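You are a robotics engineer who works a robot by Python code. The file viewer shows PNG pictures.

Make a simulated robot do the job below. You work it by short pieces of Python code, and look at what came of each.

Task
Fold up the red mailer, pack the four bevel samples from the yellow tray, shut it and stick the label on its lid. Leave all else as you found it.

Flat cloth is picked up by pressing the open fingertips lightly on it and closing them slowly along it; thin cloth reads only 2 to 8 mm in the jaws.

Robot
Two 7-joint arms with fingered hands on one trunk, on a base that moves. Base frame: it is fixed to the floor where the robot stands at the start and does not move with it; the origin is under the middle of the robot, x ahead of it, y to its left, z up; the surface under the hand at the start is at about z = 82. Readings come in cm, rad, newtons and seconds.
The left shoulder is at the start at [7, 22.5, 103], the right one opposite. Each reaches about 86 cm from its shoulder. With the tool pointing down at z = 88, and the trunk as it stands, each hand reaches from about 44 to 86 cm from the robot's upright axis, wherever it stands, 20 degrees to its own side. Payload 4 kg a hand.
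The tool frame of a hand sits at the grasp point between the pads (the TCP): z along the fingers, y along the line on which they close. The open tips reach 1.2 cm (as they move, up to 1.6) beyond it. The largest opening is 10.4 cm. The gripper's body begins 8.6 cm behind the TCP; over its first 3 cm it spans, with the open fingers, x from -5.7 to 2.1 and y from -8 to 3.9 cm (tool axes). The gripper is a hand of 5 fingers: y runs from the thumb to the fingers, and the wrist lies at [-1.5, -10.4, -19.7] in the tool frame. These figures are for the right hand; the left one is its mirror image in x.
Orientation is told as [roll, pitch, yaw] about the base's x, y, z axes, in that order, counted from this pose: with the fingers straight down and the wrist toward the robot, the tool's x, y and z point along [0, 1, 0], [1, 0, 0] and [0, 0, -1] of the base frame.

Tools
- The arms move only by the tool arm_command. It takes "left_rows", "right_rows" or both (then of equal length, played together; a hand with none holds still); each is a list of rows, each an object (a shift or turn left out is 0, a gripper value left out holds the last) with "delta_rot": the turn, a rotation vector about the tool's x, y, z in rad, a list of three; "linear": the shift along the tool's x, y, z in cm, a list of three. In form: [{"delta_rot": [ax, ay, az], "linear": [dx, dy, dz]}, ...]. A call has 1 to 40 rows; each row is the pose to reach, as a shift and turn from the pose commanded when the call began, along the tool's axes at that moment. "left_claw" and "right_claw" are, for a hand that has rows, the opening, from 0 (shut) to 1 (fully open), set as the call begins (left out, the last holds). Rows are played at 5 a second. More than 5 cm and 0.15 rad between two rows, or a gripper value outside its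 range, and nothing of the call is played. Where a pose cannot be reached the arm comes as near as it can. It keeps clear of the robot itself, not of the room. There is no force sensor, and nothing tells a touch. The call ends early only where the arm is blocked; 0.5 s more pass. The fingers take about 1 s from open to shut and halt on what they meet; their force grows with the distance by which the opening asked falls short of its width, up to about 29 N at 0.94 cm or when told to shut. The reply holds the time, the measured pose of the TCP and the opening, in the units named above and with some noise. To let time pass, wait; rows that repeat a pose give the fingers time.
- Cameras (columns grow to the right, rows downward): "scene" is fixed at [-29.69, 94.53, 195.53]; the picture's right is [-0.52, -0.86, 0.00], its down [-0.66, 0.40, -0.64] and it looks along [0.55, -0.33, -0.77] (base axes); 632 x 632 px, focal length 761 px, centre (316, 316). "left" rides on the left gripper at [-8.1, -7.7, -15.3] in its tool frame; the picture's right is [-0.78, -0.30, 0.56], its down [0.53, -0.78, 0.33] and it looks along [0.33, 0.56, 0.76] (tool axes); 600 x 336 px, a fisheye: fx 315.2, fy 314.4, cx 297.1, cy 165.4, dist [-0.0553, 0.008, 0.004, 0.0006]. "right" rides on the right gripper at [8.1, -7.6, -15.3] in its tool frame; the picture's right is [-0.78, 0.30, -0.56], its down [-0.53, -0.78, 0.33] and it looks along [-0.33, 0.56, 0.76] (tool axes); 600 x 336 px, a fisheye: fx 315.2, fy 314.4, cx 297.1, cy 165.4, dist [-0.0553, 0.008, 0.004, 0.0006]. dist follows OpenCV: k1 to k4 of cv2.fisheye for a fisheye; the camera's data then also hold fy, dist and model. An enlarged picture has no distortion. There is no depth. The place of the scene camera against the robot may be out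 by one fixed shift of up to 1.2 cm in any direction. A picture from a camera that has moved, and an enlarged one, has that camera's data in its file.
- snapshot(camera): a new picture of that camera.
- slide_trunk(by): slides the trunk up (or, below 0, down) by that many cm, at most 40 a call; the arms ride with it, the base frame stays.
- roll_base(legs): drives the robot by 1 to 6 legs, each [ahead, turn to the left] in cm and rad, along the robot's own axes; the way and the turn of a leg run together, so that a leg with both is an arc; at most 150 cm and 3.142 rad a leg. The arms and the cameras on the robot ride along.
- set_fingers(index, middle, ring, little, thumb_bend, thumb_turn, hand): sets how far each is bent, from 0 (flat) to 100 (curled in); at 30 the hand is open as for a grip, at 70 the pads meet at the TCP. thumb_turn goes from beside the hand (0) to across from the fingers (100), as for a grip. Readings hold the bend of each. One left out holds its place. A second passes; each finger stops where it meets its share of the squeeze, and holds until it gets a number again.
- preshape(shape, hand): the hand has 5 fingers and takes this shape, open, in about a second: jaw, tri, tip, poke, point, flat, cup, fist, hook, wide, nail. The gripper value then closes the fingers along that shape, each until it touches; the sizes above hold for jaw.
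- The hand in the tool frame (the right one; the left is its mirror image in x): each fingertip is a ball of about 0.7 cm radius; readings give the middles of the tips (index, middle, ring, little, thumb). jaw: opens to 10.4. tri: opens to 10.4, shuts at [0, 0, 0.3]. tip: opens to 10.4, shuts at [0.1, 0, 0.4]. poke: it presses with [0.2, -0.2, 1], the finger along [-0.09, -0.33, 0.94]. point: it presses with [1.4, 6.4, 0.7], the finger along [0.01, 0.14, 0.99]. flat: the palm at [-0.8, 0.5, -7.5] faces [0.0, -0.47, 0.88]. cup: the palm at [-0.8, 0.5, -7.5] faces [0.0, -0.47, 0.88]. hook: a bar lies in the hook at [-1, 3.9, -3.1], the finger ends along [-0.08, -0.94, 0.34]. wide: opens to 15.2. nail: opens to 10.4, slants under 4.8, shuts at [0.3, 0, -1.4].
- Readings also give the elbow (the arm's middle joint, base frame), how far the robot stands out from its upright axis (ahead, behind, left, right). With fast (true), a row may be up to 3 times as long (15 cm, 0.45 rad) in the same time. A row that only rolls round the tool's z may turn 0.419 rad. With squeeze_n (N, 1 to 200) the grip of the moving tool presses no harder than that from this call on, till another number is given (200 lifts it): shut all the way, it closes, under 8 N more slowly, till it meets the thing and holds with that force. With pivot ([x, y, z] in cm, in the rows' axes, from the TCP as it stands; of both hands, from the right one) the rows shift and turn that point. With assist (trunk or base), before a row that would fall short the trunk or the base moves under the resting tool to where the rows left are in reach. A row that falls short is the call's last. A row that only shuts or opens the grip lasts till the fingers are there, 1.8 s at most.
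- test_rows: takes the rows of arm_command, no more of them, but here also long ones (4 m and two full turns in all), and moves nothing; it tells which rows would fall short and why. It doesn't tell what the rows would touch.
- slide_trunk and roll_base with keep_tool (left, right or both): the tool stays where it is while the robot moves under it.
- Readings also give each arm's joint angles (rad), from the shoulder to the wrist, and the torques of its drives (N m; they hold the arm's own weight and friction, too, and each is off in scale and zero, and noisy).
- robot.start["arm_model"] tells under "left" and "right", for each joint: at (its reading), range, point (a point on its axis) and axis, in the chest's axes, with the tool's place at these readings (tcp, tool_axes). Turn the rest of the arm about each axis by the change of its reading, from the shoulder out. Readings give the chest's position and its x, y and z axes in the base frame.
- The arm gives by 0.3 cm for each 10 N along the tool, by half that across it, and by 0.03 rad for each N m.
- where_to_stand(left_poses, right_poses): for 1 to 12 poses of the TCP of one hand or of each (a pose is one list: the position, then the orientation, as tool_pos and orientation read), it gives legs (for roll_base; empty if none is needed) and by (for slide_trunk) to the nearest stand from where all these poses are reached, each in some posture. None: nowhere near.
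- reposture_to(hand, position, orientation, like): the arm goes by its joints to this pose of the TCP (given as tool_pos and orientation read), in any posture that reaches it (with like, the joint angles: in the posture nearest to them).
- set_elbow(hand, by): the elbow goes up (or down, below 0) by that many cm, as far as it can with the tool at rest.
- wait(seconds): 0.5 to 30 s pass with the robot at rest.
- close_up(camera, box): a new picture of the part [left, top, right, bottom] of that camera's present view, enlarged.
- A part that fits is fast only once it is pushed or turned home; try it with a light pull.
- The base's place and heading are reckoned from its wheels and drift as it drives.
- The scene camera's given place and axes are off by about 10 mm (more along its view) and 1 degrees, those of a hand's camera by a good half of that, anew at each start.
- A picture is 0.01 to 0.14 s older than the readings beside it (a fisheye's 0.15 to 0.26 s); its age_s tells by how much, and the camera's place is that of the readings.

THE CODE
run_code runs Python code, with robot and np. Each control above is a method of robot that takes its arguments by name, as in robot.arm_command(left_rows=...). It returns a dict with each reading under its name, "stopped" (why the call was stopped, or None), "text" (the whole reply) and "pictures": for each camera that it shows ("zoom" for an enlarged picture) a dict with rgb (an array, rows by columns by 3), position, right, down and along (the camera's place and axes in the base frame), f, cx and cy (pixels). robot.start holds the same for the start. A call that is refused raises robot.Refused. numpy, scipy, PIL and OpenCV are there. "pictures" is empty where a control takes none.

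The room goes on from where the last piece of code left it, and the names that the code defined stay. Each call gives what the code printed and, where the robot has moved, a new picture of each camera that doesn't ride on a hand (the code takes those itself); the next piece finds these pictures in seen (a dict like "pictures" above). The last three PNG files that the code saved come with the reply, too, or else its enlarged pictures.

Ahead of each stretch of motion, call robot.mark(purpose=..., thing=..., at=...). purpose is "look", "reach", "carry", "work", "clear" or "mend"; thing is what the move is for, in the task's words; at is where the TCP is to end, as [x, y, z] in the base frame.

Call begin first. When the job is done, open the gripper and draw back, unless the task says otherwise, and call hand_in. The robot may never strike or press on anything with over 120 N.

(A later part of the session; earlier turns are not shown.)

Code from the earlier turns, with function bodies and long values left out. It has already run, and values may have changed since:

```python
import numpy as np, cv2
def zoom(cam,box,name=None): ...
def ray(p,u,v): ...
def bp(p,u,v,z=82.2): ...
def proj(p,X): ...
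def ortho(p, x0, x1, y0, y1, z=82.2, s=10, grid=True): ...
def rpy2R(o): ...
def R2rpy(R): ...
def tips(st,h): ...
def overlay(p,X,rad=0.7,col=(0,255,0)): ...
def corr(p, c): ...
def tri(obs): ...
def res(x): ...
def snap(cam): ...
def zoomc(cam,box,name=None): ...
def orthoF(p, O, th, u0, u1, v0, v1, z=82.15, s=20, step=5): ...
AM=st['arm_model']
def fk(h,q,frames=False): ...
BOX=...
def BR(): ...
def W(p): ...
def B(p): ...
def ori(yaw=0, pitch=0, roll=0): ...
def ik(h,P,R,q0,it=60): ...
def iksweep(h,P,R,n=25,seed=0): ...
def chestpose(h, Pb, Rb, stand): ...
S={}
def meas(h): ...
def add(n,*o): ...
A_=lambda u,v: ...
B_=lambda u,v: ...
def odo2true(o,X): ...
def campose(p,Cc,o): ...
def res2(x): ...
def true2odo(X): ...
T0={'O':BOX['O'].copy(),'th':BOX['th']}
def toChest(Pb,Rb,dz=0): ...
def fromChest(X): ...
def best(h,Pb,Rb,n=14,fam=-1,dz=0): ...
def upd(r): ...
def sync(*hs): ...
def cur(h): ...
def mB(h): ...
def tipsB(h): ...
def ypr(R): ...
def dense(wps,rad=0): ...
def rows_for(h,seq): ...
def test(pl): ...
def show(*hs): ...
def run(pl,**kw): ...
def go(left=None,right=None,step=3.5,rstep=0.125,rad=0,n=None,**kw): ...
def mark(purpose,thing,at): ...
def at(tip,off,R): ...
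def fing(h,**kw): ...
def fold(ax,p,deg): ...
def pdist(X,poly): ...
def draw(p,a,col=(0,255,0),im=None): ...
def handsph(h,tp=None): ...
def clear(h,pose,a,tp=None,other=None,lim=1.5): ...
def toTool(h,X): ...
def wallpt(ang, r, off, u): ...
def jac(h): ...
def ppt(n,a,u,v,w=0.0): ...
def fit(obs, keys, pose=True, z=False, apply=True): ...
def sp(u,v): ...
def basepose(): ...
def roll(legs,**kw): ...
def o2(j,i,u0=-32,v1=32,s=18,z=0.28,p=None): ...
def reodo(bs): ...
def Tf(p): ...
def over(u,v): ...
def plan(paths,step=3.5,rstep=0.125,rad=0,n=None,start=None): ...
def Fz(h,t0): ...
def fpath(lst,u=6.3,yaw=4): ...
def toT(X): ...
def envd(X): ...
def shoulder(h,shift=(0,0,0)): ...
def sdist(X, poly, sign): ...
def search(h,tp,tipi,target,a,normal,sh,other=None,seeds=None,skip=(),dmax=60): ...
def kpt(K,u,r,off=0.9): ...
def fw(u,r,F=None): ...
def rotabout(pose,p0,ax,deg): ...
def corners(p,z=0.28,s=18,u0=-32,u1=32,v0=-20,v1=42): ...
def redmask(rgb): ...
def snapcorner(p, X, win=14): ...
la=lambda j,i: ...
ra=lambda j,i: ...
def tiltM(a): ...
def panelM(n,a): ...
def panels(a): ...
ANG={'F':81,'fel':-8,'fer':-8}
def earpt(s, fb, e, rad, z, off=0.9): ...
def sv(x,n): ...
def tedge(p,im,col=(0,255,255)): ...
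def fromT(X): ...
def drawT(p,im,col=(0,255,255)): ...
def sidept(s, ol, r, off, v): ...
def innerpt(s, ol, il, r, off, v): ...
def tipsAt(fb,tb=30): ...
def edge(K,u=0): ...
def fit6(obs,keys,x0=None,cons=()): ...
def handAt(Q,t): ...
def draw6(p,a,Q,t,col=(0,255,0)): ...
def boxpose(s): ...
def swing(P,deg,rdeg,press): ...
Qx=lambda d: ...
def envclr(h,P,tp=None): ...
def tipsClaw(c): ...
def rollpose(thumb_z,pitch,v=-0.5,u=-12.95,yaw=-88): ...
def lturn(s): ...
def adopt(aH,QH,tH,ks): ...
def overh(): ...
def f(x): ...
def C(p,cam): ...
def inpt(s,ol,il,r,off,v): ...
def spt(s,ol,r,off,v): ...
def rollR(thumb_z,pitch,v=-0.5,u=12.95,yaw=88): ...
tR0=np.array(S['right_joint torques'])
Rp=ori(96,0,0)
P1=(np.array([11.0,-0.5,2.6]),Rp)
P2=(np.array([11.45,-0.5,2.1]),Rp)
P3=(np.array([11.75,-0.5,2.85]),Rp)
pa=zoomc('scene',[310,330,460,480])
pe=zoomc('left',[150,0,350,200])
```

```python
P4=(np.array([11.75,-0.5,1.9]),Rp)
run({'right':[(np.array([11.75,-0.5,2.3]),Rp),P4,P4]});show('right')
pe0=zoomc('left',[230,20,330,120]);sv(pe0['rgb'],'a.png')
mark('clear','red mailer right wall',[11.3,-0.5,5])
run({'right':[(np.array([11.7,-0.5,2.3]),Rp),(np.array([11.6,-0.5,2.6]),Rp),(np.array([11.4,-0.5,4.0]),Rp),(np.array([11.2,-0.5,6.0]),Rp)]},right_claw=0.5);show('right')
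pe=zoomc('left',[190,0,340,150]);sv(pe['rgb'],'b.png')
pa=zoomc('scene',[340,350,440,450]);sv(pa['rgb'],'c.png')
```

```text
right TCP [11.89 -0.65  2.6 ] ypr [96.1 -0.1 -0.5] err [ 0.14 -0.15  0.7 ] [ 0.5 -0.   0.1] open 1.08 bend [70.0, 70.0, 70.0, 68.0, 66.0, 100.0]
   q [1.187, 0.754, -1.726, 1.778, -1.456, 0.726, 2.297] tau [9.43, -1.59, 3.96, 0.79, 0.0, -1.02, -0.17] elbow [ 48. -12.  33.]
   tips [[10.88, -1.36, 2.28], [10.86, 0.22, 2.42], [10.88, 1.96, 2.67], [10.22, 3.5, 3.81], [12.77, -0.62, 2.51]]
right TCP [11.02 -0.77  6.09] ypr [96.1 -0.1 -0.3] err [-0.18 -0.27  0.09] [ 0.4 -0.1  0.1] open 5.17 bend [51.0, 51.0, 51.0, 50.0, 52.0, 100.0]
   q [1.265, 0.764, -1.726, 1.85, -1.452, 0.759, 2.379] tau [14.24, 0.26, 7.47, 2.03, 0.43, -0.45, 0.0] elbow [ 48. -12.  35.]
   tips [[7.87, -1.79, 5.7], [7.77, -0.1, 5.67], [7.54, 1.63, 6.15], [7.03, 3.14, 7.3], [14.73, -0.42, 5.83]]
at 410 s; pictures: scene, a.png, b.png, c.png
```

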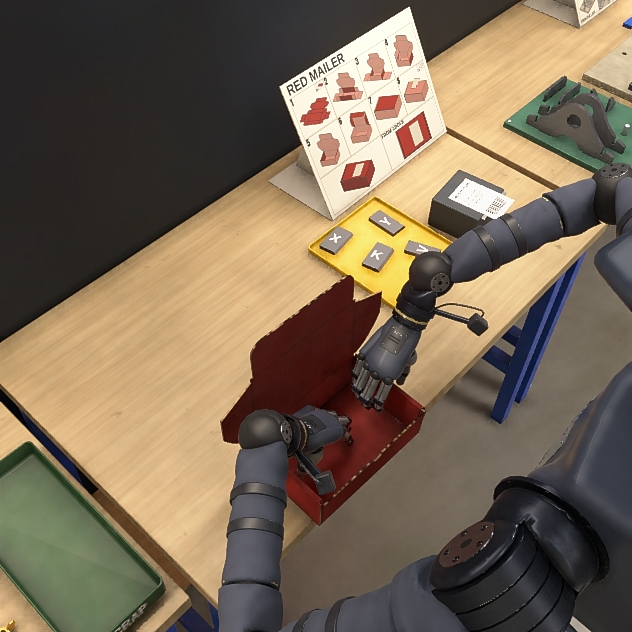

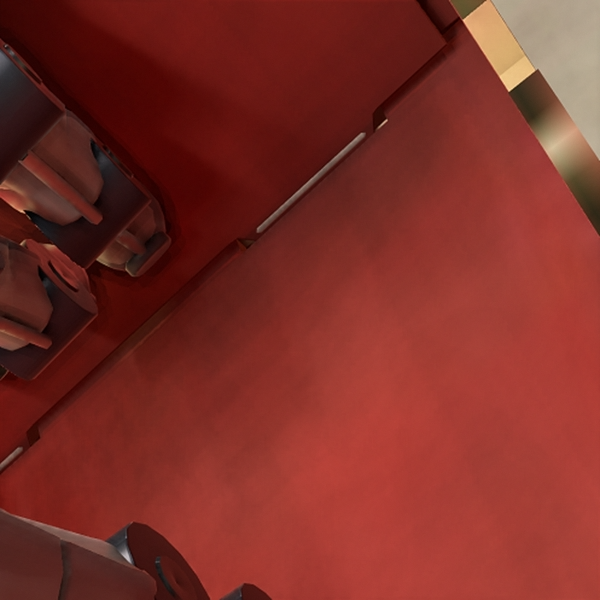

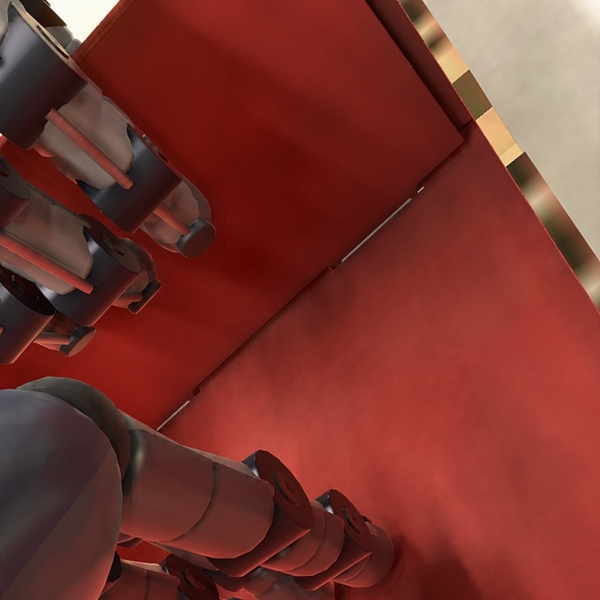

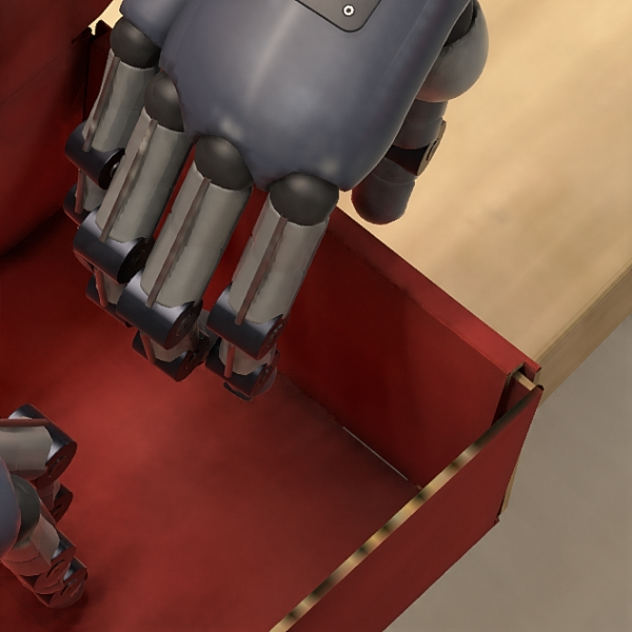

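```python
TP5=tipsClaw(0.5);RT5=TP5[4];Rp=ori(92,0,0)
tR0=np.array(S['right_joint torques'])
wR=[at([14.0,-0.4,9.6],RT5,Rp),at([11.75,-0.2,9.8],RT5,Rp),at([11.75,-0.2,8.6],RT5,Rp)]
mark('work','red mailer right wall',at([11.75,-0.2,7.6],RT5,Rp)[0])
pl=plan({'right':wR},step=1.6,rad=0.8);pl['right']+=[at([11.75,-0.2,z],RT5,Rp) for z in(8.1,7.7,7.4,7.4)]
run(pl);show('right');print(Fz('right',tR0))
pe=zoomc('left',[190,0,340,150]);sv(pe['rgb'],'b.png')
pa=zoomc('scene',[340,340,440,440]);sv(pa['rgb'],'c.png')
pe0=zoomc('left',[230,20,330,120]);sv(pe0['rgb'],'a.png')
```

```text
right TCP [ 8.29 -0.44  8.5 ] ypr [91.8 -0.8 -0.4] err [-0.18 -0.11  0.77] [ 0.4 -0.8 -0.2] open 5.41 bend [50.0, 50.0, 50.0, 50.0, 50.0, 100.0]
   q [1.316, 0.707, -1.719, 1.883, -1.548, 0.761, 2.608] tau [8.12, 0.47, 0.51, -0.31, -0.65, 0.07, -0.22] elbow [ 46. -10.  36.]
   tips [[5.06, -1.1, 8.11], [4.94, 0.57, 8.09], [4.79, 2.2, 8.5], [4.58, 3.76, 9.67], [12.02, -0.37, 8.28]]
17.9
at 414 s; pictures: scene, b.png, c.png, a.png
```

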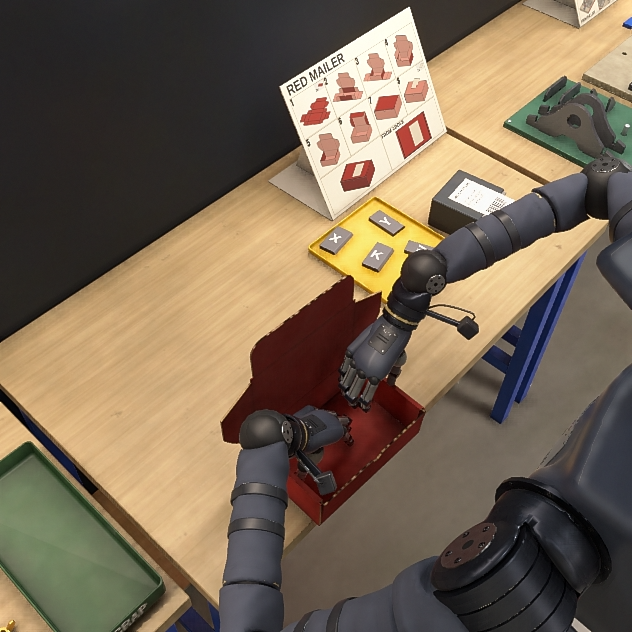

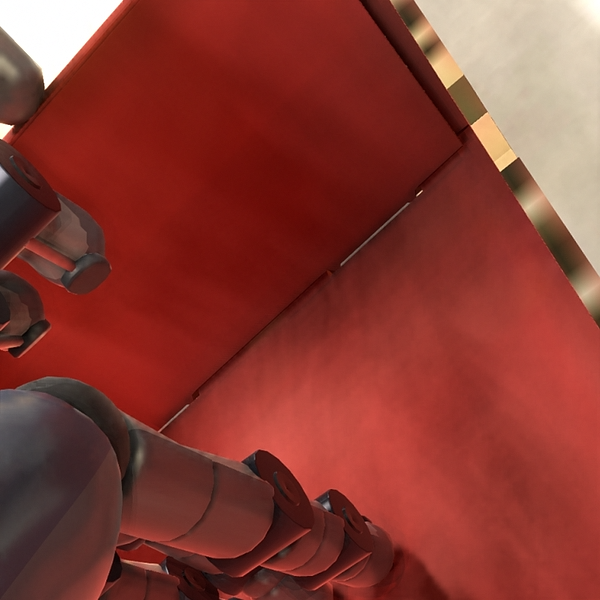

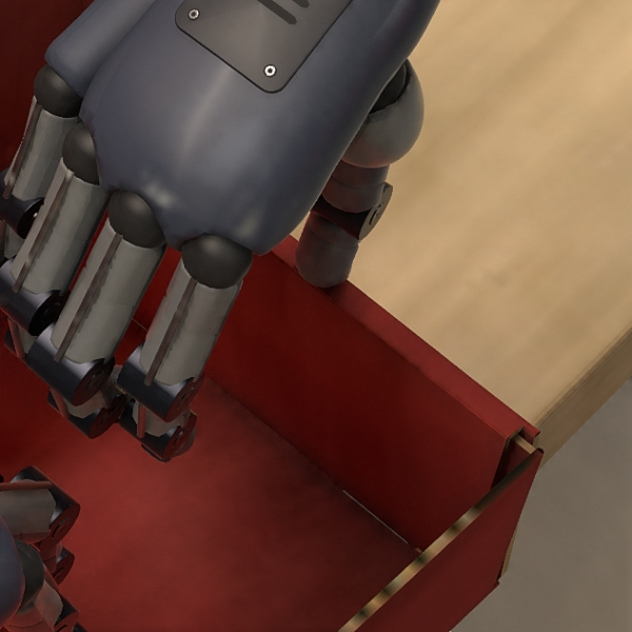

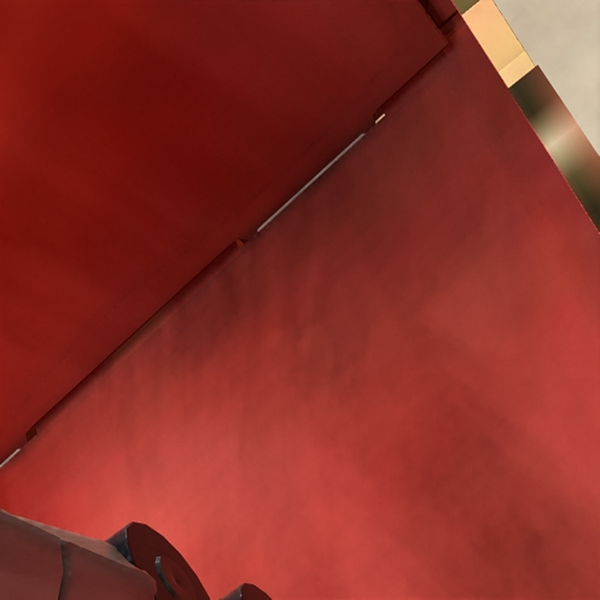

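```python
ANG.update({'or':90,'ir':180,'fer':90,'ker':90,'ol':90,'il':180,'K':86,'L':5,'T':0,'fr':2})
pa=zoomc('scene',[210,260,460,530]);sv(draw(pa,ANG),'a.png')
RI5=TP5[0]
def flpt(s,e,d,r,off=0.87,L=None):
    a=dict(ANG);k='fr' if s>0 else 'fl';a[k]=e
    if L is not None: a['L']=L
    return ppt(k,a,s*(11.05+d),15.25+r,-off)
FR=[(2,5.5,7.8,5,88),(20,5.4,7.8,10,87),(45,5.2,7.8,10,85),(70,5.1,7.8,8,82),(98,5.1,7.8,6,76)]
wFR=[at(flpt(1,e,d,r,L=L),RI5,ori(y,28,0)) for e,d,r,L,y in FR]
pre=at(flpt(1,2,5.6,7.8,off=2.0),RI5,ori(88,28,0))
for b_,P in zip(FR,wFR):
    a=dict(ANG);a['fr']=b_[0];a['L']=b_[3];print(b_[0],P[0].round(1),clear('right',P,a,tp=TP5,other=(mB('left'),None),lim=0.7))
c0=cur('right')
wR=[(c0[0]+[0.5,0,3.0],c0[1]),(np.array([20,0.5,13.5]),ori(90,15,0)),(np.array([24,8.5,15]),ori(88,26,0)),(pre[0]+[2.5,0.2,0],pre[1]),pre]
pl=plan({'right':wR},rad=2,step=3);print([clear('right',p,ANG,tp=TP5,lim=0.7) for p in pl['right']])
print(test(plan({'right':wR+wFR},step=3))[:200])
```

```text
2 [19.9  9.2 14.1] [('fr', 'index', -0.2)]
20 [19.7  6.8 14. ] [('fr', 'indexT', 0.0)]
45 [18.7  4.6 13.8] [('fr', 'indexT', 0.0)]
70 [16.9  3.3 13.8] [('fr', 'indexT', -0.0)]
98 [14.5  2.6 14. ] [('fr', 'indexT', -0.1)]
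[[('or', 'thumbT', -0.2), ('ir', 'thumbT', -0.1)], [], [], [], [], [], [('fr', 'littleT', -0.1)], [('fr', 'ringT', 0.3)], [], [], [], []]
every row is in reach
right fingertips at the last pose, as now bent (base frame): [[29.1, 46.7, 97.3], [30.8, 46.7, 97.3], [32.5, 46.6, 97.7], [34.0, 46.1, 98.8], [29.7, 40.7, 94.3]]
at 417 s; pictures: scene, a.png
```

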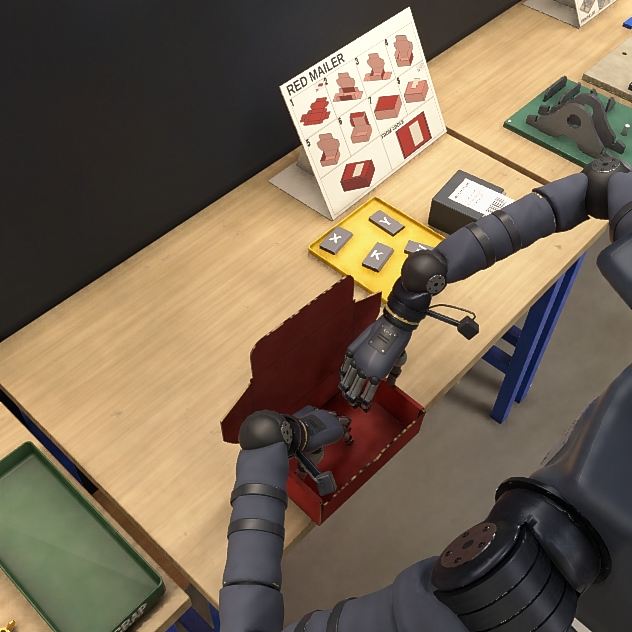

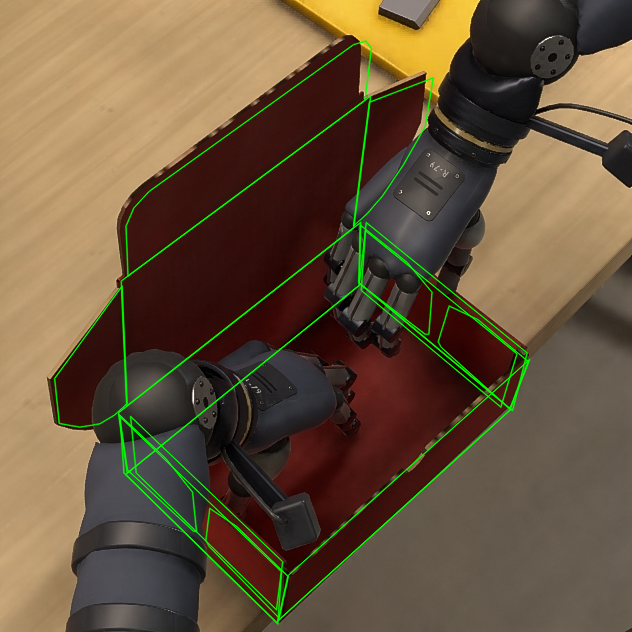

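```python
import inspect
print(ANG); print(BOX); print(T0)
for w in wR: print(np.round(w[0],2), np.round(ypr(w[1]),1))
print()
for w in wFR: print(np.round(w[0],2), np.round(ypr(w[1]),1))
print(RI5)
p=snap('scene')
sv(p['rgb'],'a.png')
```

```text
{'F': np.float64(85.69489612760862), 'fel': 90, 'fer': 90, 'K': 86, 'pit': 0, 'rol': np.float64(0.8808781125330567), 'L': 5, 'fl': np.float64(9.601111816538113), 'kel': 90, 'ker': 90, 'fr': 2, 'ol': 90, 'il': 180, 'ir': 180, 'T': 0, 'or': 90}
{'O': array([23.866, 56.975, 82.08 ]), 'th': np.float64(0.24606765696037636)}
{'O': array([30.659, 61.554, 82.08 ]), 'th': np.float64(0.279439933571884)}
[ 8.97 -0.33 10.73] [92.  0.  0.]
[20.   0.5 13.5] [90. 15.  0.]
[24.   8.5 15. ] [88. 26.  0.]
[22.51 10.53 14.15] [88. 28.  0.]
[20.01 10.33 14.15] [88. 28.  0.]

[19.87  9.21 14.13] [88. 28.  0.]
[19.72  6.77 13.97] [87. 28.  0.]
[18.66  4.65 13.77] [85. 28.  0.]
[16.94  3.32 13.83] [82. 28.  0.]
[14.53  2.58 14.02] [76. 28.  0.]
[0.593 3.224 0.415]
at 419 s; pictures: a.png
```

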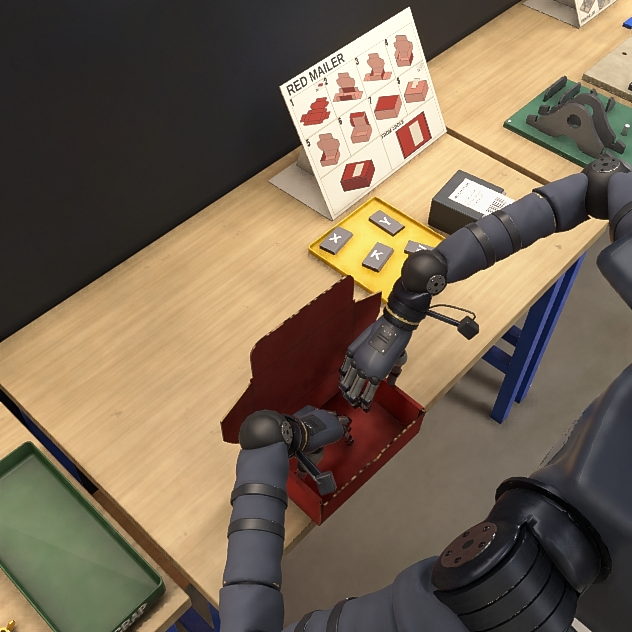

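```python
z1=zoomc('scene',[275,0,455,220]); sv(z1['rgb'],'a.png')
z2=zoomc('scene',[200,260,450,540]); 
im=draw(z2,ANG); sv(im,'b.png')
```

```text
at 421 s; pictures: a.png, b.png
```

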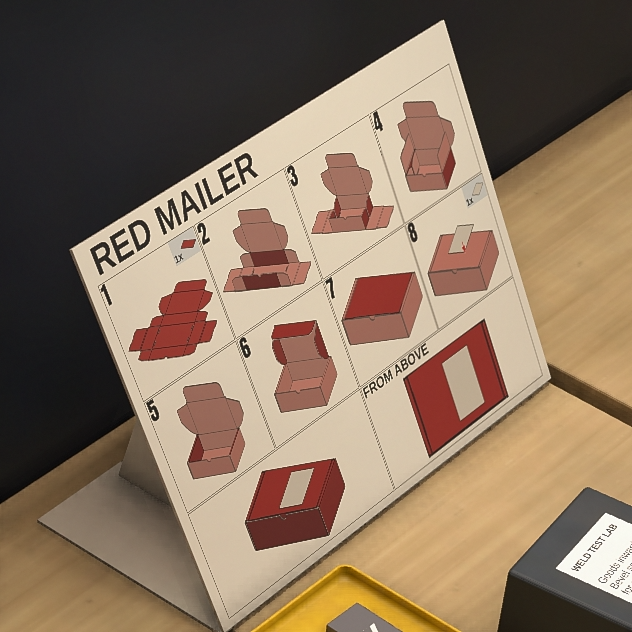

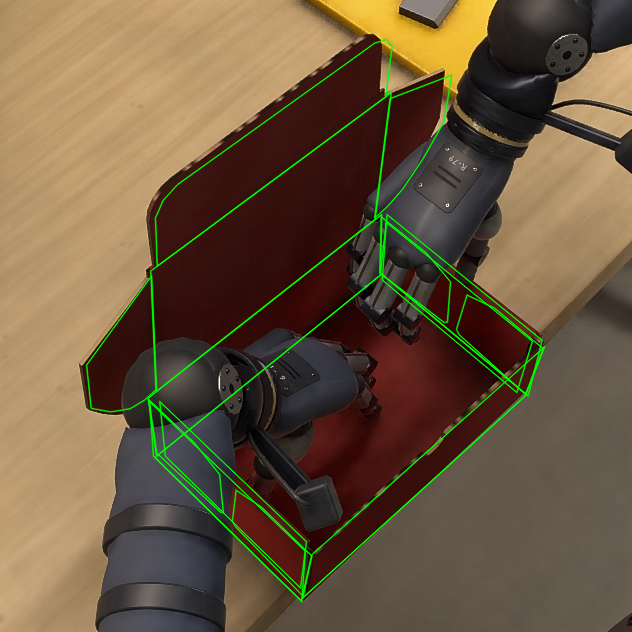

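```python
A=dict(ANG);A['L']=3.5
show()
wR=[(np.array([8.97,-0.33,10.73]),ori(92,0,0)),(np.array([21.5,0.3,13.5]),ori(90,15,0)),(np.array([26.0,8.5,15.]),ori(88,26,0)),(np.array([23.5,11.2,14.15]),ori(88,28,0)),(np.array([20.01,10.9,14.15]),ori(88,28,0))]
pl=plan({'right':wR},rad=3)
for P in pl['right']:
    print(np.round(P[0],1),np.round(ypr(P[1])),clear('right',P,A,tp=TP5,other=(mB('left'),None),lim=1.5),envclr('right',P,TP5))
print(test(pl)[:400])
print(panels(A)['fr'].round(1))
for e,P in zip([0,25,50,75,98],wFR):
    a=dict(A);a['fr']=e
    print(e,(P[0]+P[1]@RI5).round(1),clear('right',P,a,tp=TP5,other=(mB('left'),None)))
```

```text
left TCP [-3.98 -0.45  1.18] ypr [-89.7   1.2   1. ] err [-0.08  0.25  1.03] [ 1.  -1.2  0.3] open 9.24 bend [30.0, 30.0, 30.0, 30.0, 38.0, 97.0]
   q [0.541, 0.625, -0.901, 1.77, 1.265, -1.147, -0.834] tau [5.01, 3.44, 0.42, 1.38, -0.49, -0.87, 0.06] elbow [-36. -21.  20.]
   tips [[1.88, -1.03, 1.1], [1.91, 0.73, 0.96], [2.02, 2.3, 1.32], [1.6, 3.81, 3.28], [-9.57, -0.56, 0.93]]
right TCP [ 8.29 -0.44  8.5 ] ypr [91.8 -0.8 -0.4] err [-0.18 -0.11  0.77] [ 0.4 -0.8 -0.2] open 5.41 bend [50.0, 50.0, 50.0, 50.0, 50.0, 100.0]
   q [1.316, 0.707, -1.719, 1.883, -1.548, 0.761, 2.608] tau [8.12, 0.47, 0.51, -0.31, -0.65, 0.07, -0.22] elbow [ 46. -10.  36.]
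   tips [[5.06, -1.1, 8.11], [4.94, 0.57, 8.09], [4.79, 2.2, 8.5], [4.58, 3.76, 9.67], [12.02, -0.37, 8.28]]
[ 8.7 -0.3  8.9] [92.  0.  0.] [('fer', 'thumbT', 1.5), ('or', 'thumbT', 0.0), ('ir', 'thumbT', 0.1), ('other index', 'indexT', 3.4)] ('middleT', 7.7)
[10.2 -0.3 10.7] [92.  2. -0.] [] ('thumbT', 9.5)
[13.3 -0.1 11.7] [91.  5. -0.] [] ('thumbT', 10.4)
[16.5  0.  12.4] [91.  9. -0.] [] ('thumbT', 10.9)
[19.7  0.3 13.1] [90. 13. -0.] [] ('thumbT', 11.4)
[22.4  2.1 13.8] [90. 17. -0.] [('fr', 'littleT', 1.4)] ('thumbT', 11.8)
[24.   4.9 14.3] [89. 21. -0.] [] ('thumbT', 11.7)
[25.2  7.9 14.7] [88. 25. -0.] [] ('thumbT', 10.4)
[23.5 10.5 14.4] [88. 28.  0.] [] ('thumbT', 9.8)
[21.2 11.  14.2] [88. 28.  0.] [('fr', 'index', 1.5)] ('thumbT', 10.5)
[20.  10.9 14.2] [88. 28.  0.] [('fr', 'index', 1.2)] ('thumbT', 11.1)
every row is in reach
right fingertips at the last pose, as now bent (base frame): [[37.9, 43.2, 97.5], [39.6, 43.6, 97.5], [41.3, 43.8, 97.9], [42.8, 43.7, 99.0], [39.7, 37.5, 94.4]]
[[11.2  8.2  7.8]
 [12.5  8.1  8.1]
 [14.   8.1  9. ]
 [16.   8.  11.1]
 [17.8  8.  14.1]
 [17.9  8.1 19.5]
 [11.4  8.3 21.9]]
0 [16.8  8.7 15.3] [('fr', 'index', -0.7)]
25 [16.7  6.3 15.1] [('fr', 'indexT', -0.4)]
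50 [15.6  4.3 14.9] [('fr', 'indexT', -0.2)]
75 [13.8  3.2 15. ] [('fr', 'indexT', 0.2)]
98 [11.4  2.7 15.2] [('L', 'littleT', 1.3), ('fr', 'indexT', -0.0)]
at 423 s; pictures: scene
```

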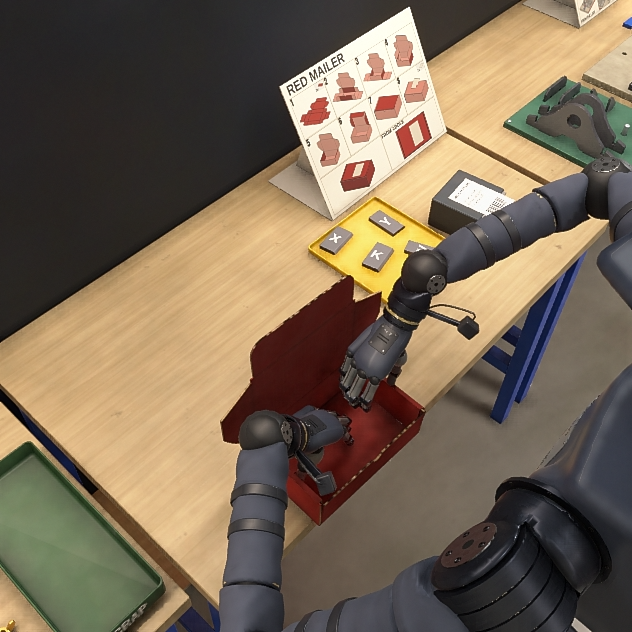

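```python
mark('reach','right side flap of the red mailer lid',wR[-1][0])
r=go(right=wR,left=[(np.array([-3.9,-0.7,-0.2]),ori(-90,0,0))],rad=3)
show()
z2=zoomc('scene',[200,240,480,540]); 
im=draw(z2,A); sv(im,'a.png')
pr=snap('right'); sv(draw(pr,A),'b.png')
```

```text
left TCP [-3.93 -0.3   1.14] ypr [-89.6   1.6   1.1] err [-0.03  0.4   1.34] [ 1.2 -1.6  0.4] open 9.34 bend [30.0, 30.0, 30.0, 30.0, 38.0, 97.0]
   q [0.539, 0.623, -0.899, 1.773, 1.265, -1.145, -0.831] tau [2.37, 3.15, -1.39, -0.88, -1.41, -0.67, -0.17] elbow [-37. -21.  20.]
   tips [[1.94, -0.87, 1.1], [1.89, 0.86, 0.92], [2.07, 2.46, 1.32], [1.64, 3.97, 3.29], [-9.64, -0.35, 0.87]]
right TCP [19.78 10.75 14.5 ] ypr [88.3 27.8 -0.3] err [-0.23 -0.15  0.35] [ 0.2 -0.2  0.3] open 5.16 bend [50.0, 50.0, 50.0, 50.0, 50.0, 100.0]
   q [1.117, 0.902, -1.374, 1.388, -0.632, 1.011, 1.59] tau [15.08, 3.25, 8.0, 1.57, 0.89, -0.01, -0.04] elbow [ 51. -16.  34.]
   tips [[16.73, 10.27, 15.71], [16.7, 11.94, 15.73], [16.86, 13.58, 16.13], [17.32, 15.13, 17.23], [22.68, 10.67, 12.61]]
at 428 s; pictures: scene, a.png, b.png
```

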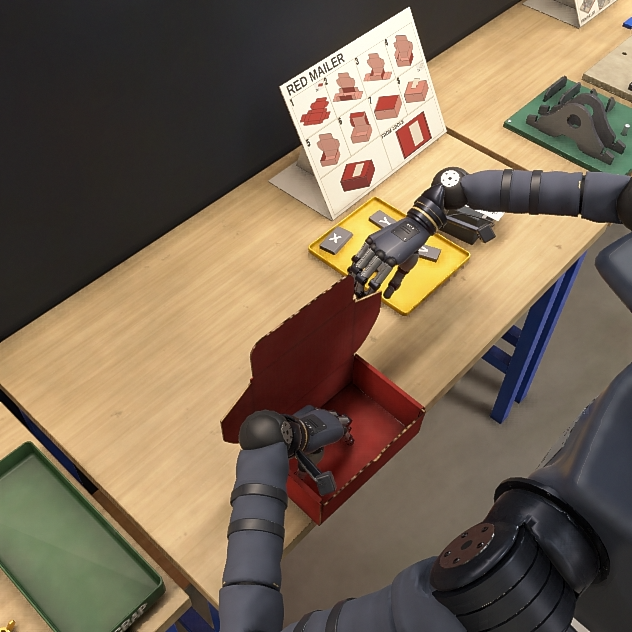

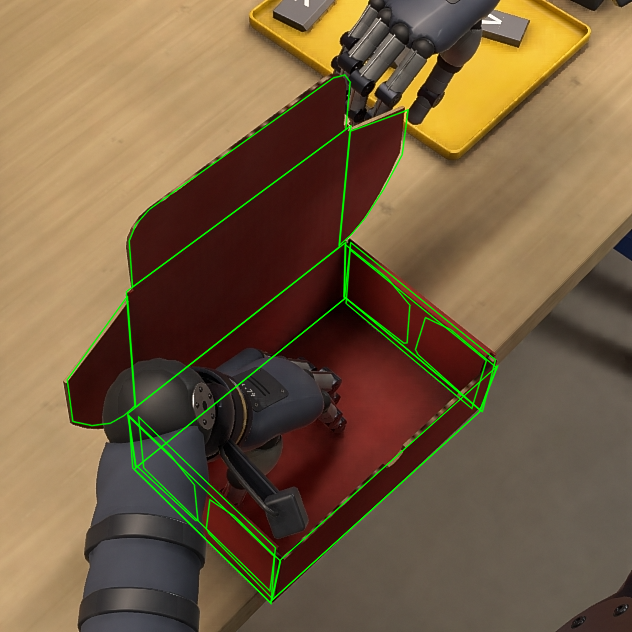

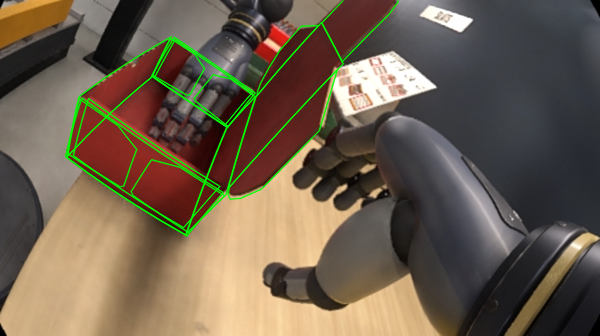

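```python
ANG['L']=3.5
mark('work','right side flap of the red mailer lid (fold)',wFR[-1][0])
r=go(right=wFR[:3],step=2.0,rad=1)
show()
z2=zoomc('scene',[200,240,480,540]); 
a=dict(ANG);a['fr']=50
im=draw(z2,a); sv(im,'a.png')
pr=snap('right'); sv(draw(pr,a),'b.png')
```

```text
left TCP [-3.96 -0.32  1.1 ] ypr [-89.5   1.2   1. ] err [-0.06  0.38  1.3 ] [ 1.  -1.2  0.5] open 9.24 bend [30.0, 30.0, 30.0, 30.0, 38.0, 97.0]
   q [0.541, 0.623, -0.899, 1.775, 1.262, -1.147, -0.826] tau [3.31, 1.98, -1.5, -0.76, -1.51, -0.45, -0.18] elbow [-37. -21.  20.]
   tips [[1.91, -0.88, 1.02], [1.83, 0.8, 0.9], [2.03, 2.45, 1.24], [1.61, 3.96, 3.2], [-9.58, -0.45, 0.85]]
right TCP [18.58  4.63 13.77] ypr [84.8 27.7 -0.3] err [-0.07 -0.02 -0.  ] [ 0.2 -0.3 -0.2] open 5.08 bend [51.0, 50.0, 50.0, 50.0, 50.0, 100.0]
   q [1.049, 1.066, -1.396, 1.71, -0.67, 0.785, 1.662] tau [12.08, 3.81, 7.25, 3.28, 1.11, 0.59, 0.0] elbow [ 54. -20.  34.]
   tips [[15.53, 4.36, 14.87], [15.58, 6.01, 14.99], [15.84, 7.63, 15.4], [16.39, 9.15, 16.49], [21.48, 4.37, 11.89]]
at 430 s; pictures: scene, a.png, b.png
```

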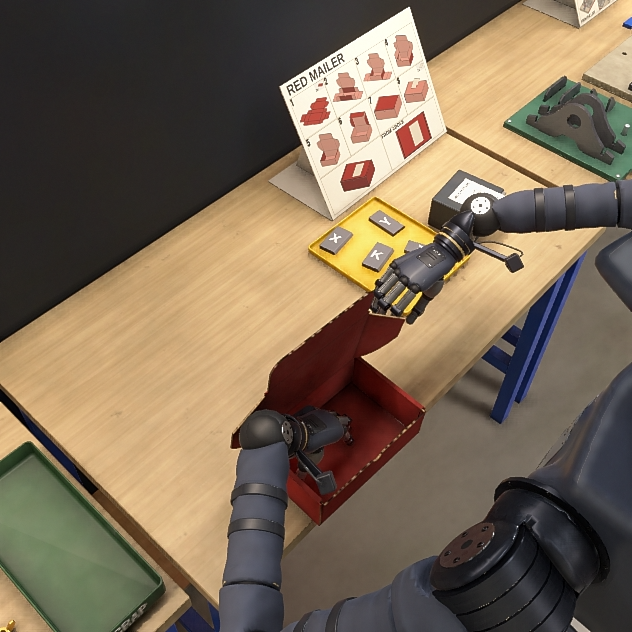

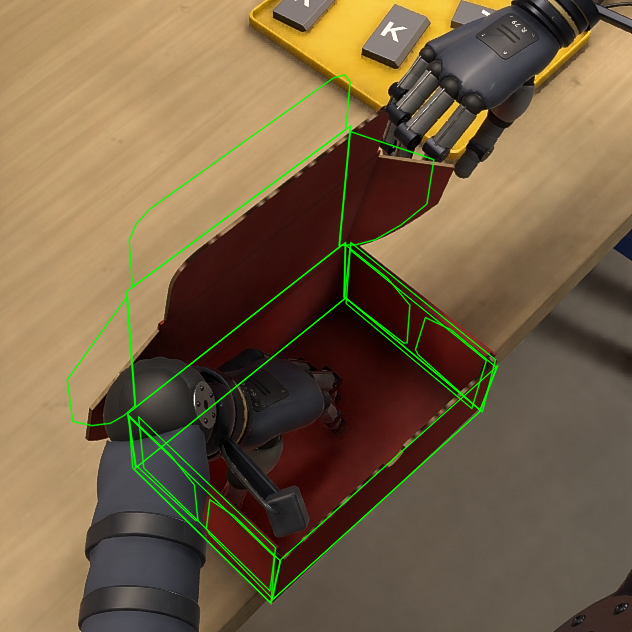

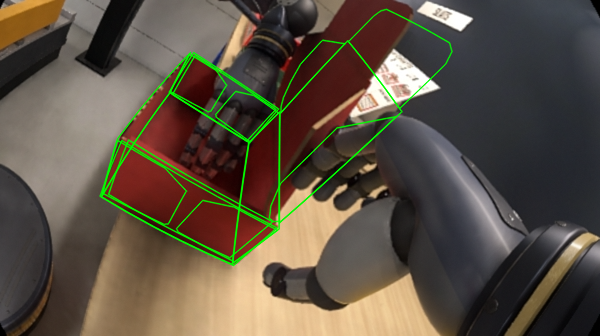

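```python
print({k:v.round(2).tolist() for k,v in panels({**{k:0 for k in ANG}}).items() if k in('L','T','fr','fl')})
z3=zoomc('scene',[320,270,440,390]); sv(z3['rgb'],'a.png')
z4=zoomc('scene',[215,340,335,460]); sv(z4['rgb'],'b.png')
```

```text
{'L': [[-11.1, 15.25, 0.14], [11.1, 15.25, 0.14], [11.1, 30.2, 0.14], [-11.1, 30.2, 0.14]], 'T': [[-10.55, 30.2, 0.14], [10.55, 30.2, 0.14], [10.55, 35.4, 0.14], [9.9, 36.6, 0.14], [8.7, 37.15, 0.14], [-8.7, 37.15, 0.14], [-9.9, 36.6, 0.14], [-10.55, 35.4, 0.14]], 'fr': [[11.05, 15.5, 0.14], [12.4, 15.8, 0.14], [13.9, 16.7, 0.14], [15.8, 18.9, 0.14], [17.6, 21.85, 0.14], [17.6, 27.25, 0.14], [11.05, 29.6, 0.14]], 'fl': [[-11.05, 15.5, 0.14], [-12.4, 15.8, 0.14], [-13.9, 16.7, 0.14], [-15.8, 18.9, 0.14], [-17.6, 21.85, 0.14], [-17.6, 27.25, 0.14], [-11.05, 29.6, 0.14]]}
at 433 s; pictures: a.png, b.png
```

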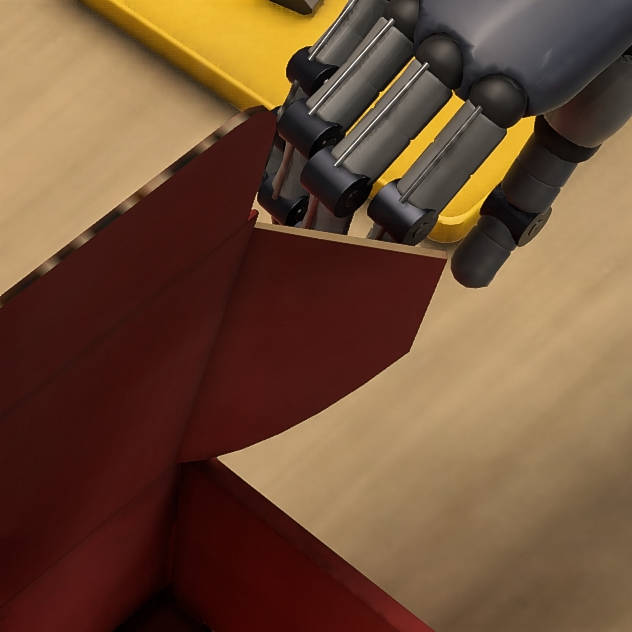

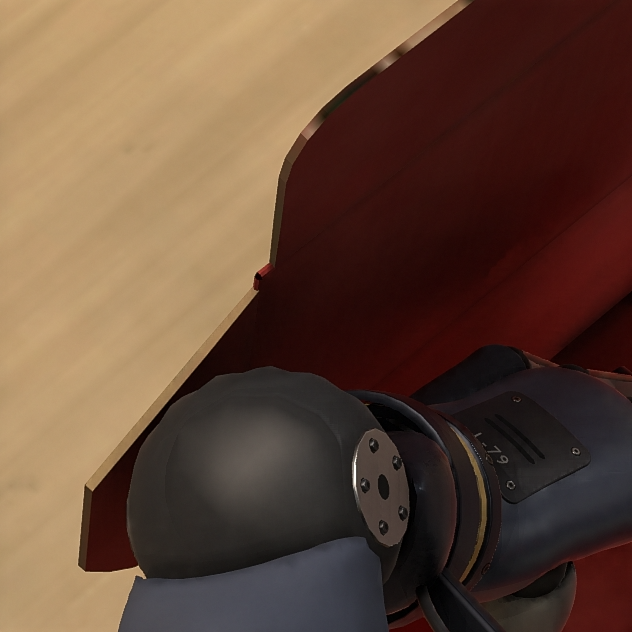

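```python
obs=[(z3,'fr',17.6,27.25,0,446,256),(z3,'fr',11.05,29.6,0,256,226),(z3,'fr',17.6,21.85,0,410,351),(z3,'L',11.1,30.2,0,252,213),
(z4,'fl',-11.05,29.6,0,256,290),(z4,'fl',-17.6,27.25,0,89,487),(z4,'fl',-17.6,21.85,0,83,568),(z4,'L',-11.1,30.2,0,258,277)]
fit(obs,['L','fr','fl'],pose=False)
print(clear('left',mB('left'),ANG,lim=3))
print(clear('right',mB('right'),ANG,tp=TP5,lim=3))
sv(draw(z2,ANG),'a.png');sv(draw(pr,ANG),'b.png')
```

```text
shift [0. 0. 0.] turn 0.0 {'L': 14.9, 'fr': 35.1, 'fl': 10.3} res [0.12 0.06 0.25 0.32 0.25 0.16 0.15 0.15]
[('base', 'thumbT', -0.3), ('K', 'little', 3.0), ('L', 'wrist', 0.9), ('T', 'wrist', 1.7), ('fel', 'thumbT', 1.2), ('kel', 'thumbT', 1.4), ('fl', 'wrist', -0.9), ('ol', 'thumbT', 1.5), ('il', 'thumbT', 0.9), ('table', 'thumbT', 0.2)]
[('fr', 'indexT', -0.4)]
at 433 s; pictures: a.png, b.png
```

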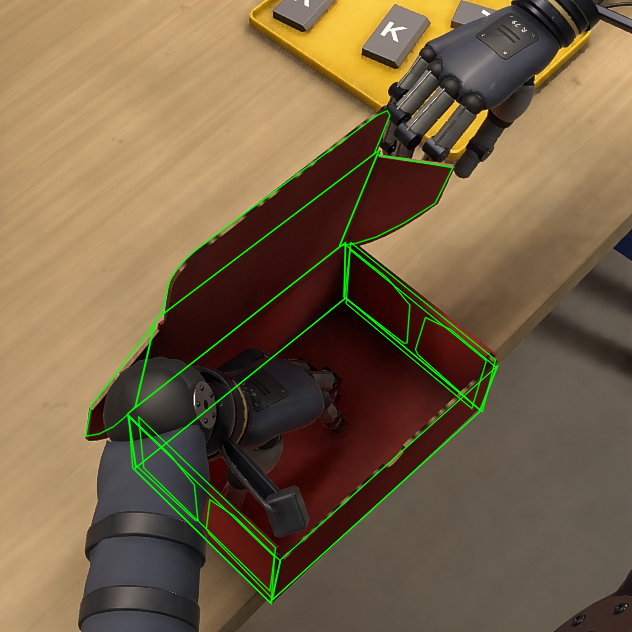

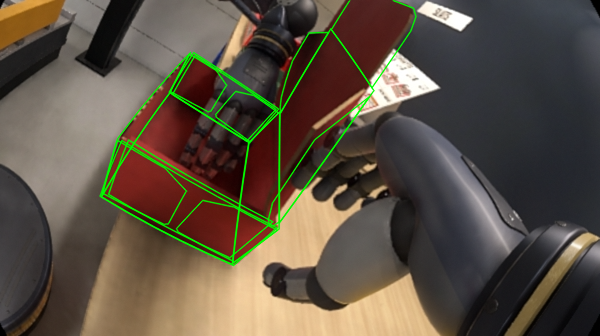

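```python
for L_ in(15,9,4):
  for e,P in zip([62,95],wFR[3:]):
    a=dict(ANG);a['fr']=e;a['L']=L_
    print(L_,e,clear('right',P,a,tp=TP5,other=(mB('left'),None)))
```

```text
15 62 [('fr', 'indexT', -0.2)]
15 95 [('L', 'ringT', 0.1), ('fr', 'indexT', -0.5)]
9 62 [('fr', 'indexT', -0.7)]
9 95 [('L', 'ringT', 0.8), ('fr', 'indexT', -0.4)]
4 62 [('fr', 'indexT', -1.0)]
4 95 [('L', 'littleT', 1.2), ('fr', 'indexT', -0.3)]
at 433 s; pictures: none, as the robot has not moved
```

```python
r=go(right=wFR[3:],step=2.0,rad=1)
show()
z2=zoomc('scene',[200,240,480,540]); 
a=dict(ANG);a['fr']=96;a['L']=9
im=draw(z2,a); sv(im,'a.png')
pr=snap('right'); sv(draw(pr,a),'b.png')
z3=zoomc('scene',[320,270,440,390]); sv(z3['rgb'],'c.png')
```

```text
left TCP [-3.95 -0.31  1.11] ypr [-89.4   1.3   1.1] err [-0.05  0.39  1.31] [ 1.2 -1.3  0.6] open 9.27 bend [30.0, 30.0, 30.0, 30.0, 38.0, 97.0]
   q [0.539, 0.625, -0.899, 1.775, 1.262, -1.145, -0.827] tau [2.41, 2.05, -1.92, -0.54, -1.11, -0.29, -0.25] elbow [-37. -21.  20.]
   tips [[1.92, -0.86, 1.04], [1.85, 0.81, 0.92], [2.04, 2.47, 1.26], [1.61, 3.97, 3.23], [-9.62, -0.36, 0.9]]
right TCP [14.37  2.57 14.21] ypr [75.7 27.8 -0.1] err [-0.16 -0.01  0.19] [ 0.  -0.2 -0.3] open 5.13 bend [49.0, 53.0, 50.0, 50.0, 50.0, 100.0]
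   q [1.089, 1.094, -1.506, 1.936, -0.831, 0.442, 1.909] tau [11.46, 1.38, 7.19, 4.47, 0.73, -0.16, 0.01] elbow [ 55. -21.  35.]
   tips [[11.05, 2.8, 15.51], [12.03, 4.38, 15.32], [12.15, 5.98, 15.83], [12.94, 7.39, 16.92], [17.19, 1.85, 12.32]]
at 437 s; pictures: scene, a.png, b.png, c.png
```

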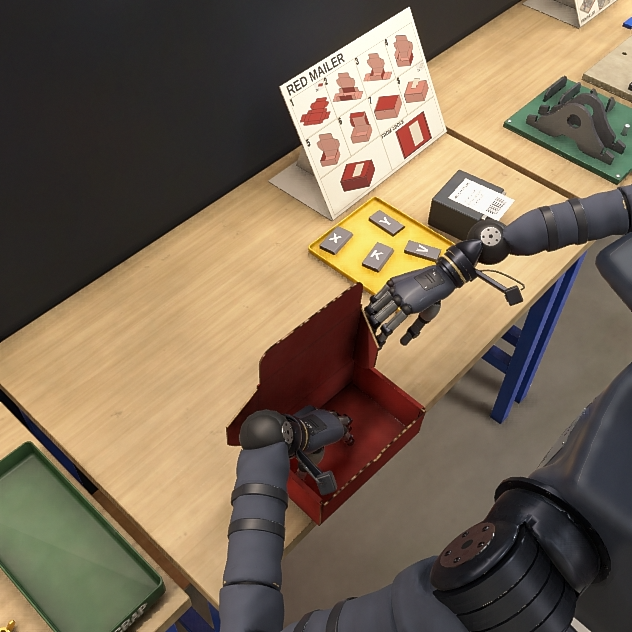

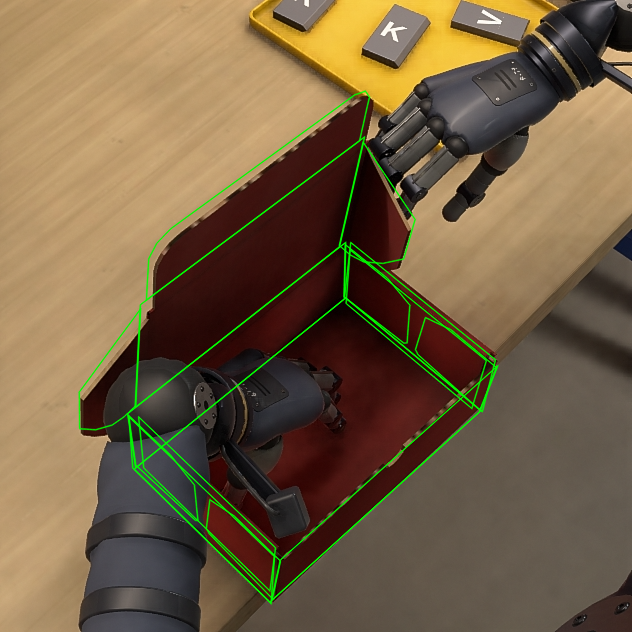

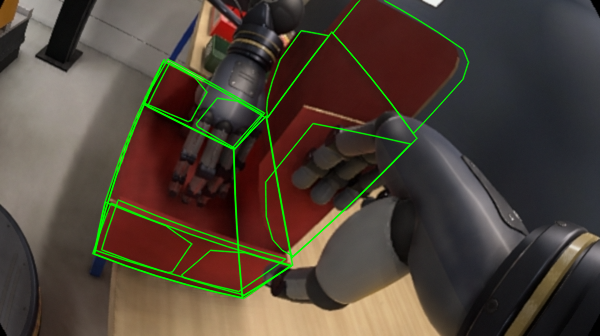

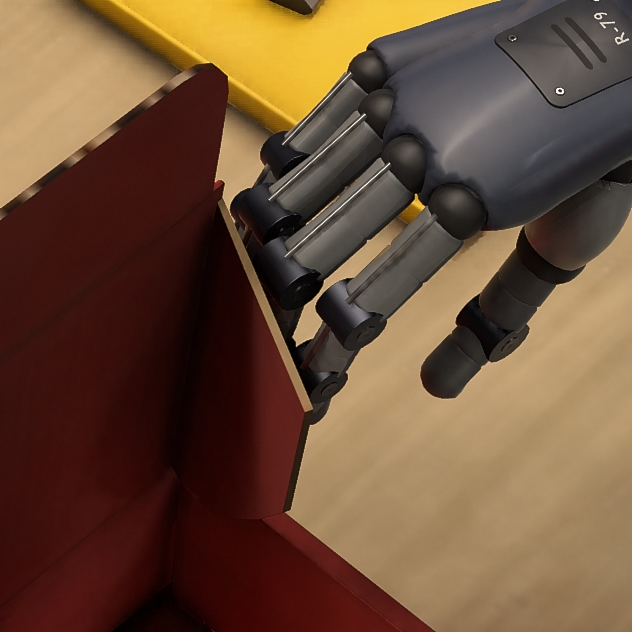

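```python
obs=[(z3,'fr',17.6,27.25,0,308,411),(z3,'fr',11.05,29.6,0,220,201),(z3,'fr',17.6,21.85,0,288,511),(z3,'L',11.1,30.2,0,220,184),
(z2,'fl',-17.6,27.25,0,83,398),(z2,'fl',-17.6,21.85,0,84,435),(pr,'fr',17.6,27.25,0,305,106)]
fit(obs,['L','fr','fl'],pose=False)
print(B(np.array(S['chest_pos'])) if 'chest_pos' in S else [k for k in S.keys()])
```

```text
shift [0. 0. 0.] turn 0.0 {'L': 9.5, 'fr': 109.8, 'fl': 14.2} res [0.11 0.17 0.17 0.28 0.18 0.19 0.49]
['stopped', 'time_s', 'left_tool_pos', 'left_orientation', 'left_opening', 'left_shape', 'left_bend', 'left_fingertips', 'left_joint angles', 'left_joint torques', 'left_elbow', 'right_tool_pos', 'right_orientation', 'right_opening', 'right_shape', 'right_bend', 'right_fingertips', 'right_joint angles', 'right_joint torques', 'right_elbow', 'trunk travel left (down, up)', 'robot x, y, heading', 'stands out', 'chest position', 'chest axes', 'arm_model', "left joints allow a turn about the tool's z of", "right joints allow a turn about the tool's z of"]
at 437 s; pictures: none, as the robot has not moved
```

```python
print(S['robot x, y, heading'], B(np.r_[S['robot x, y, heading'][:2],82.08]).round(1), np.degrees(S['robot x, y, heading'][2]-BOX['th']))
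print('box in T0',toT(np.zeros((1,3))).round(2), np.degrees(BOX['th']-T0['th']))
print(S['trunk travel left (down, up)'], B(np.array(S['chest position'])).round(1))
print(np.array(AM['right']['range']).round(2).tolist()); print(np.array(AM['left']['range']).round(2).tolist())
D=np.array([2.5,6.0,0])
for yaw in (90,80,70):
    for fam in(1,-1):
        o=best('right',np.array([-3.3,-1.8,0.5])+D,ori(yaw,0,0),fam=fam)
        print(yaw,fam,[(round(m,2),q.round(2).tolist(),e.round(0).tolist()) for m,q,e in o[:1]])
for P,R in [((-26,8.5,15),ori(-88,26,0)),((-20,10.5,14.2),ori(-88,28,0)),((-14.5,2.6,14),ori(-76,28,0))]:
    o=best('left',np.array(P)+D,R,fam=-1)
    print(P,[(round(m,2),q.round(2).tolist(),e.round(0).tolist()) for m,q,e in o[:1]])
```

```text
[-16.89, 42.98, 0.254] [  3.6 -42.9   0. ] 0.45448977782040967
box in T0 [[ 2.53 -7.79  0.  ]] -1.9120906025825368
[-74.6, 19.4] [  4.1 -43.3  43. ]
[[-1.15, 2.97], [-0.4, 2.57], [-2.57, 2.57], [0.03, 2.51], [-2.86, 2.86], [-2.01, 2.01], [-3.0, 3.0]]
[[-1.15, 2.97], [-0.4, 2.57], [-2.57, 2.57], [0.03, 2.51], [-2.86, 2.86], [-2.01, 2.01], [-3.0, 3.0]]
90 1 [(np.float64(0.54), [0.8, 0.31, -1.16, 1.45, -1.92, 1.05, 2.46], [35.0, -13.0, 21.0])]
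90 -1 [(np.float64(0.75), [0.91, 0.35, -1.33, 1.45, 1.33, -0.94, -0.64], [36.0, -11.0, 24.0])]
80 1 [(np.float64(0.35), [0.69, 0.3, -1.05, 1.53, -2.12, 1.08, 2.65], [35.0, -15.0, 19.0])]
80 -1 [(np.float64(0.78), [0.89, 0.38, -1.35, 1.53, 1.17, -0.88, -0.37], [37.0, -11.0, 24.0])]
70 1 [(np.float64(0.21), [0.55, 0.24, -0.89, 1.6, -2.35, 1.15, 2.79], [33.0, -18.0, 16.0])]
70 -1 [(np.float64(0.8), [0.88, 0.4, -1.37, 1.6, 0.98, -0.86, -0.07], [37.0, -12.0, 23.0])]
(-26, 8.5, 15) [(np.float64(0.56), [1.04, 0.81, -1.03, 0.95, 2.31, -1.45, -1.62], [-41.0, -15.0, 32.0])]
(-20, 10.5, 14.2) [(np.float64(0.61), [1.0, 0.68, -0.94, 0.93, 2.22, -1.4, -1.56], [-38.0, -14.0, 30.0])]
(-14.5, 2.6, 14) [(np.float64(0.88), [0.49, 0.75, -0.48, 1.63, 1.83, -1.11, -1.09], [-40.0, -23.0, 22.0])]
at 437 s; pictures: none, as the robot has not moved
```

```python
RL=ori(-90,0,0)
pl1=plan({'right':[(np.array([18.8,0.8,14.3]),ori(82,22,0))],'left':[(np.array([-3.9,-0.55,0.55]),RL)]},n=3)
st={h:pl1[h][-1] for h in pl1}
pl2=plan({'right':[(np.array([17.5,-0.5,13.5]),ori(88,12,0))],'left':[(np.array([-3.9+2.5,-0.55+6.0,0.55]),RL)]},n=5,start=st)
pl={h:pl1[h]+pl2[h] for h in pl1}
print(test(pl)[:200])
mark('work','red mailer (slide it back onto the table)',pl['left'][-1][0])
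r=run(pl)
show()
BOX_old=dict(BOX)
BOX['O']=W(np.array([2.5,6.0,0]))
a=dict(ANG);a['fr']=57;a['L']=6
z2=zoomc('scene',[180,220,460,520]); sv(draw(z2,a),'a.png')
pr=snap('right'); sv(draw(pr,a),'b.png')
```

```text
every row is in reach
left fingertips at the last pose, as now bent (base frame): [[29.8, 54.1, 82.4], [31.5, 54.4, 82.3], [33.0, 54.7, 82.7], [34.5, 55.4, 84.6], [27.5, 65.4, 82.6]]
right fingertips 
left TCP [-1.23  5.49  1.25] ypr [-90.4   1.2   0.6] err [0.17 0.04 0.7 ] [ 0.6 -1.2 -0.4] open 9.35 bend [30.0, 30.0, 30.0, 30.0, 38.0, 97.0]
   q [0.668, 0.466, -0.913, 1.525, 1.292, -1.194, -0.913] tau [9.9, 3.45, 3.59, 1.31, -1.09, 0.16, 0.04] elbow [-32. -17.  20.]
   tips [[4.62, 4.84, 1.18], [4.73, 6.68, 0.99], [4.8, 8.17, 1.37], [4.4, 9.7, 3.33], [-6.79, 5.54, 1.07]]
right TCP [17.43 -0.5  13.5 ] ypr [87.9 12.3 -0.1] err [-0.07  0.    0.  ] [ 0.1  0.3 -0.1] open 5.17 bend [50.0, 50.0, 50.0, 50.0, 50.0, 100.0]
   q [1.283, 1.091, -1.62, 1.97, -1.1, 0.721, 2.133] tau [12.25, 2.84, 7.43, 1.59, 0.54, -0.43, 0.06] elbow [ 55. -19.  38.]
   tips [[14.13, -1.02, 13.78], [14.17, 0.75, 13.79], [14.2, 2.37, 14.26], [14.28, 3.94, 15.52], [20.73, -0.61, 12.46]]
at 443 s; pictures: scene, a.png, b.png
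```

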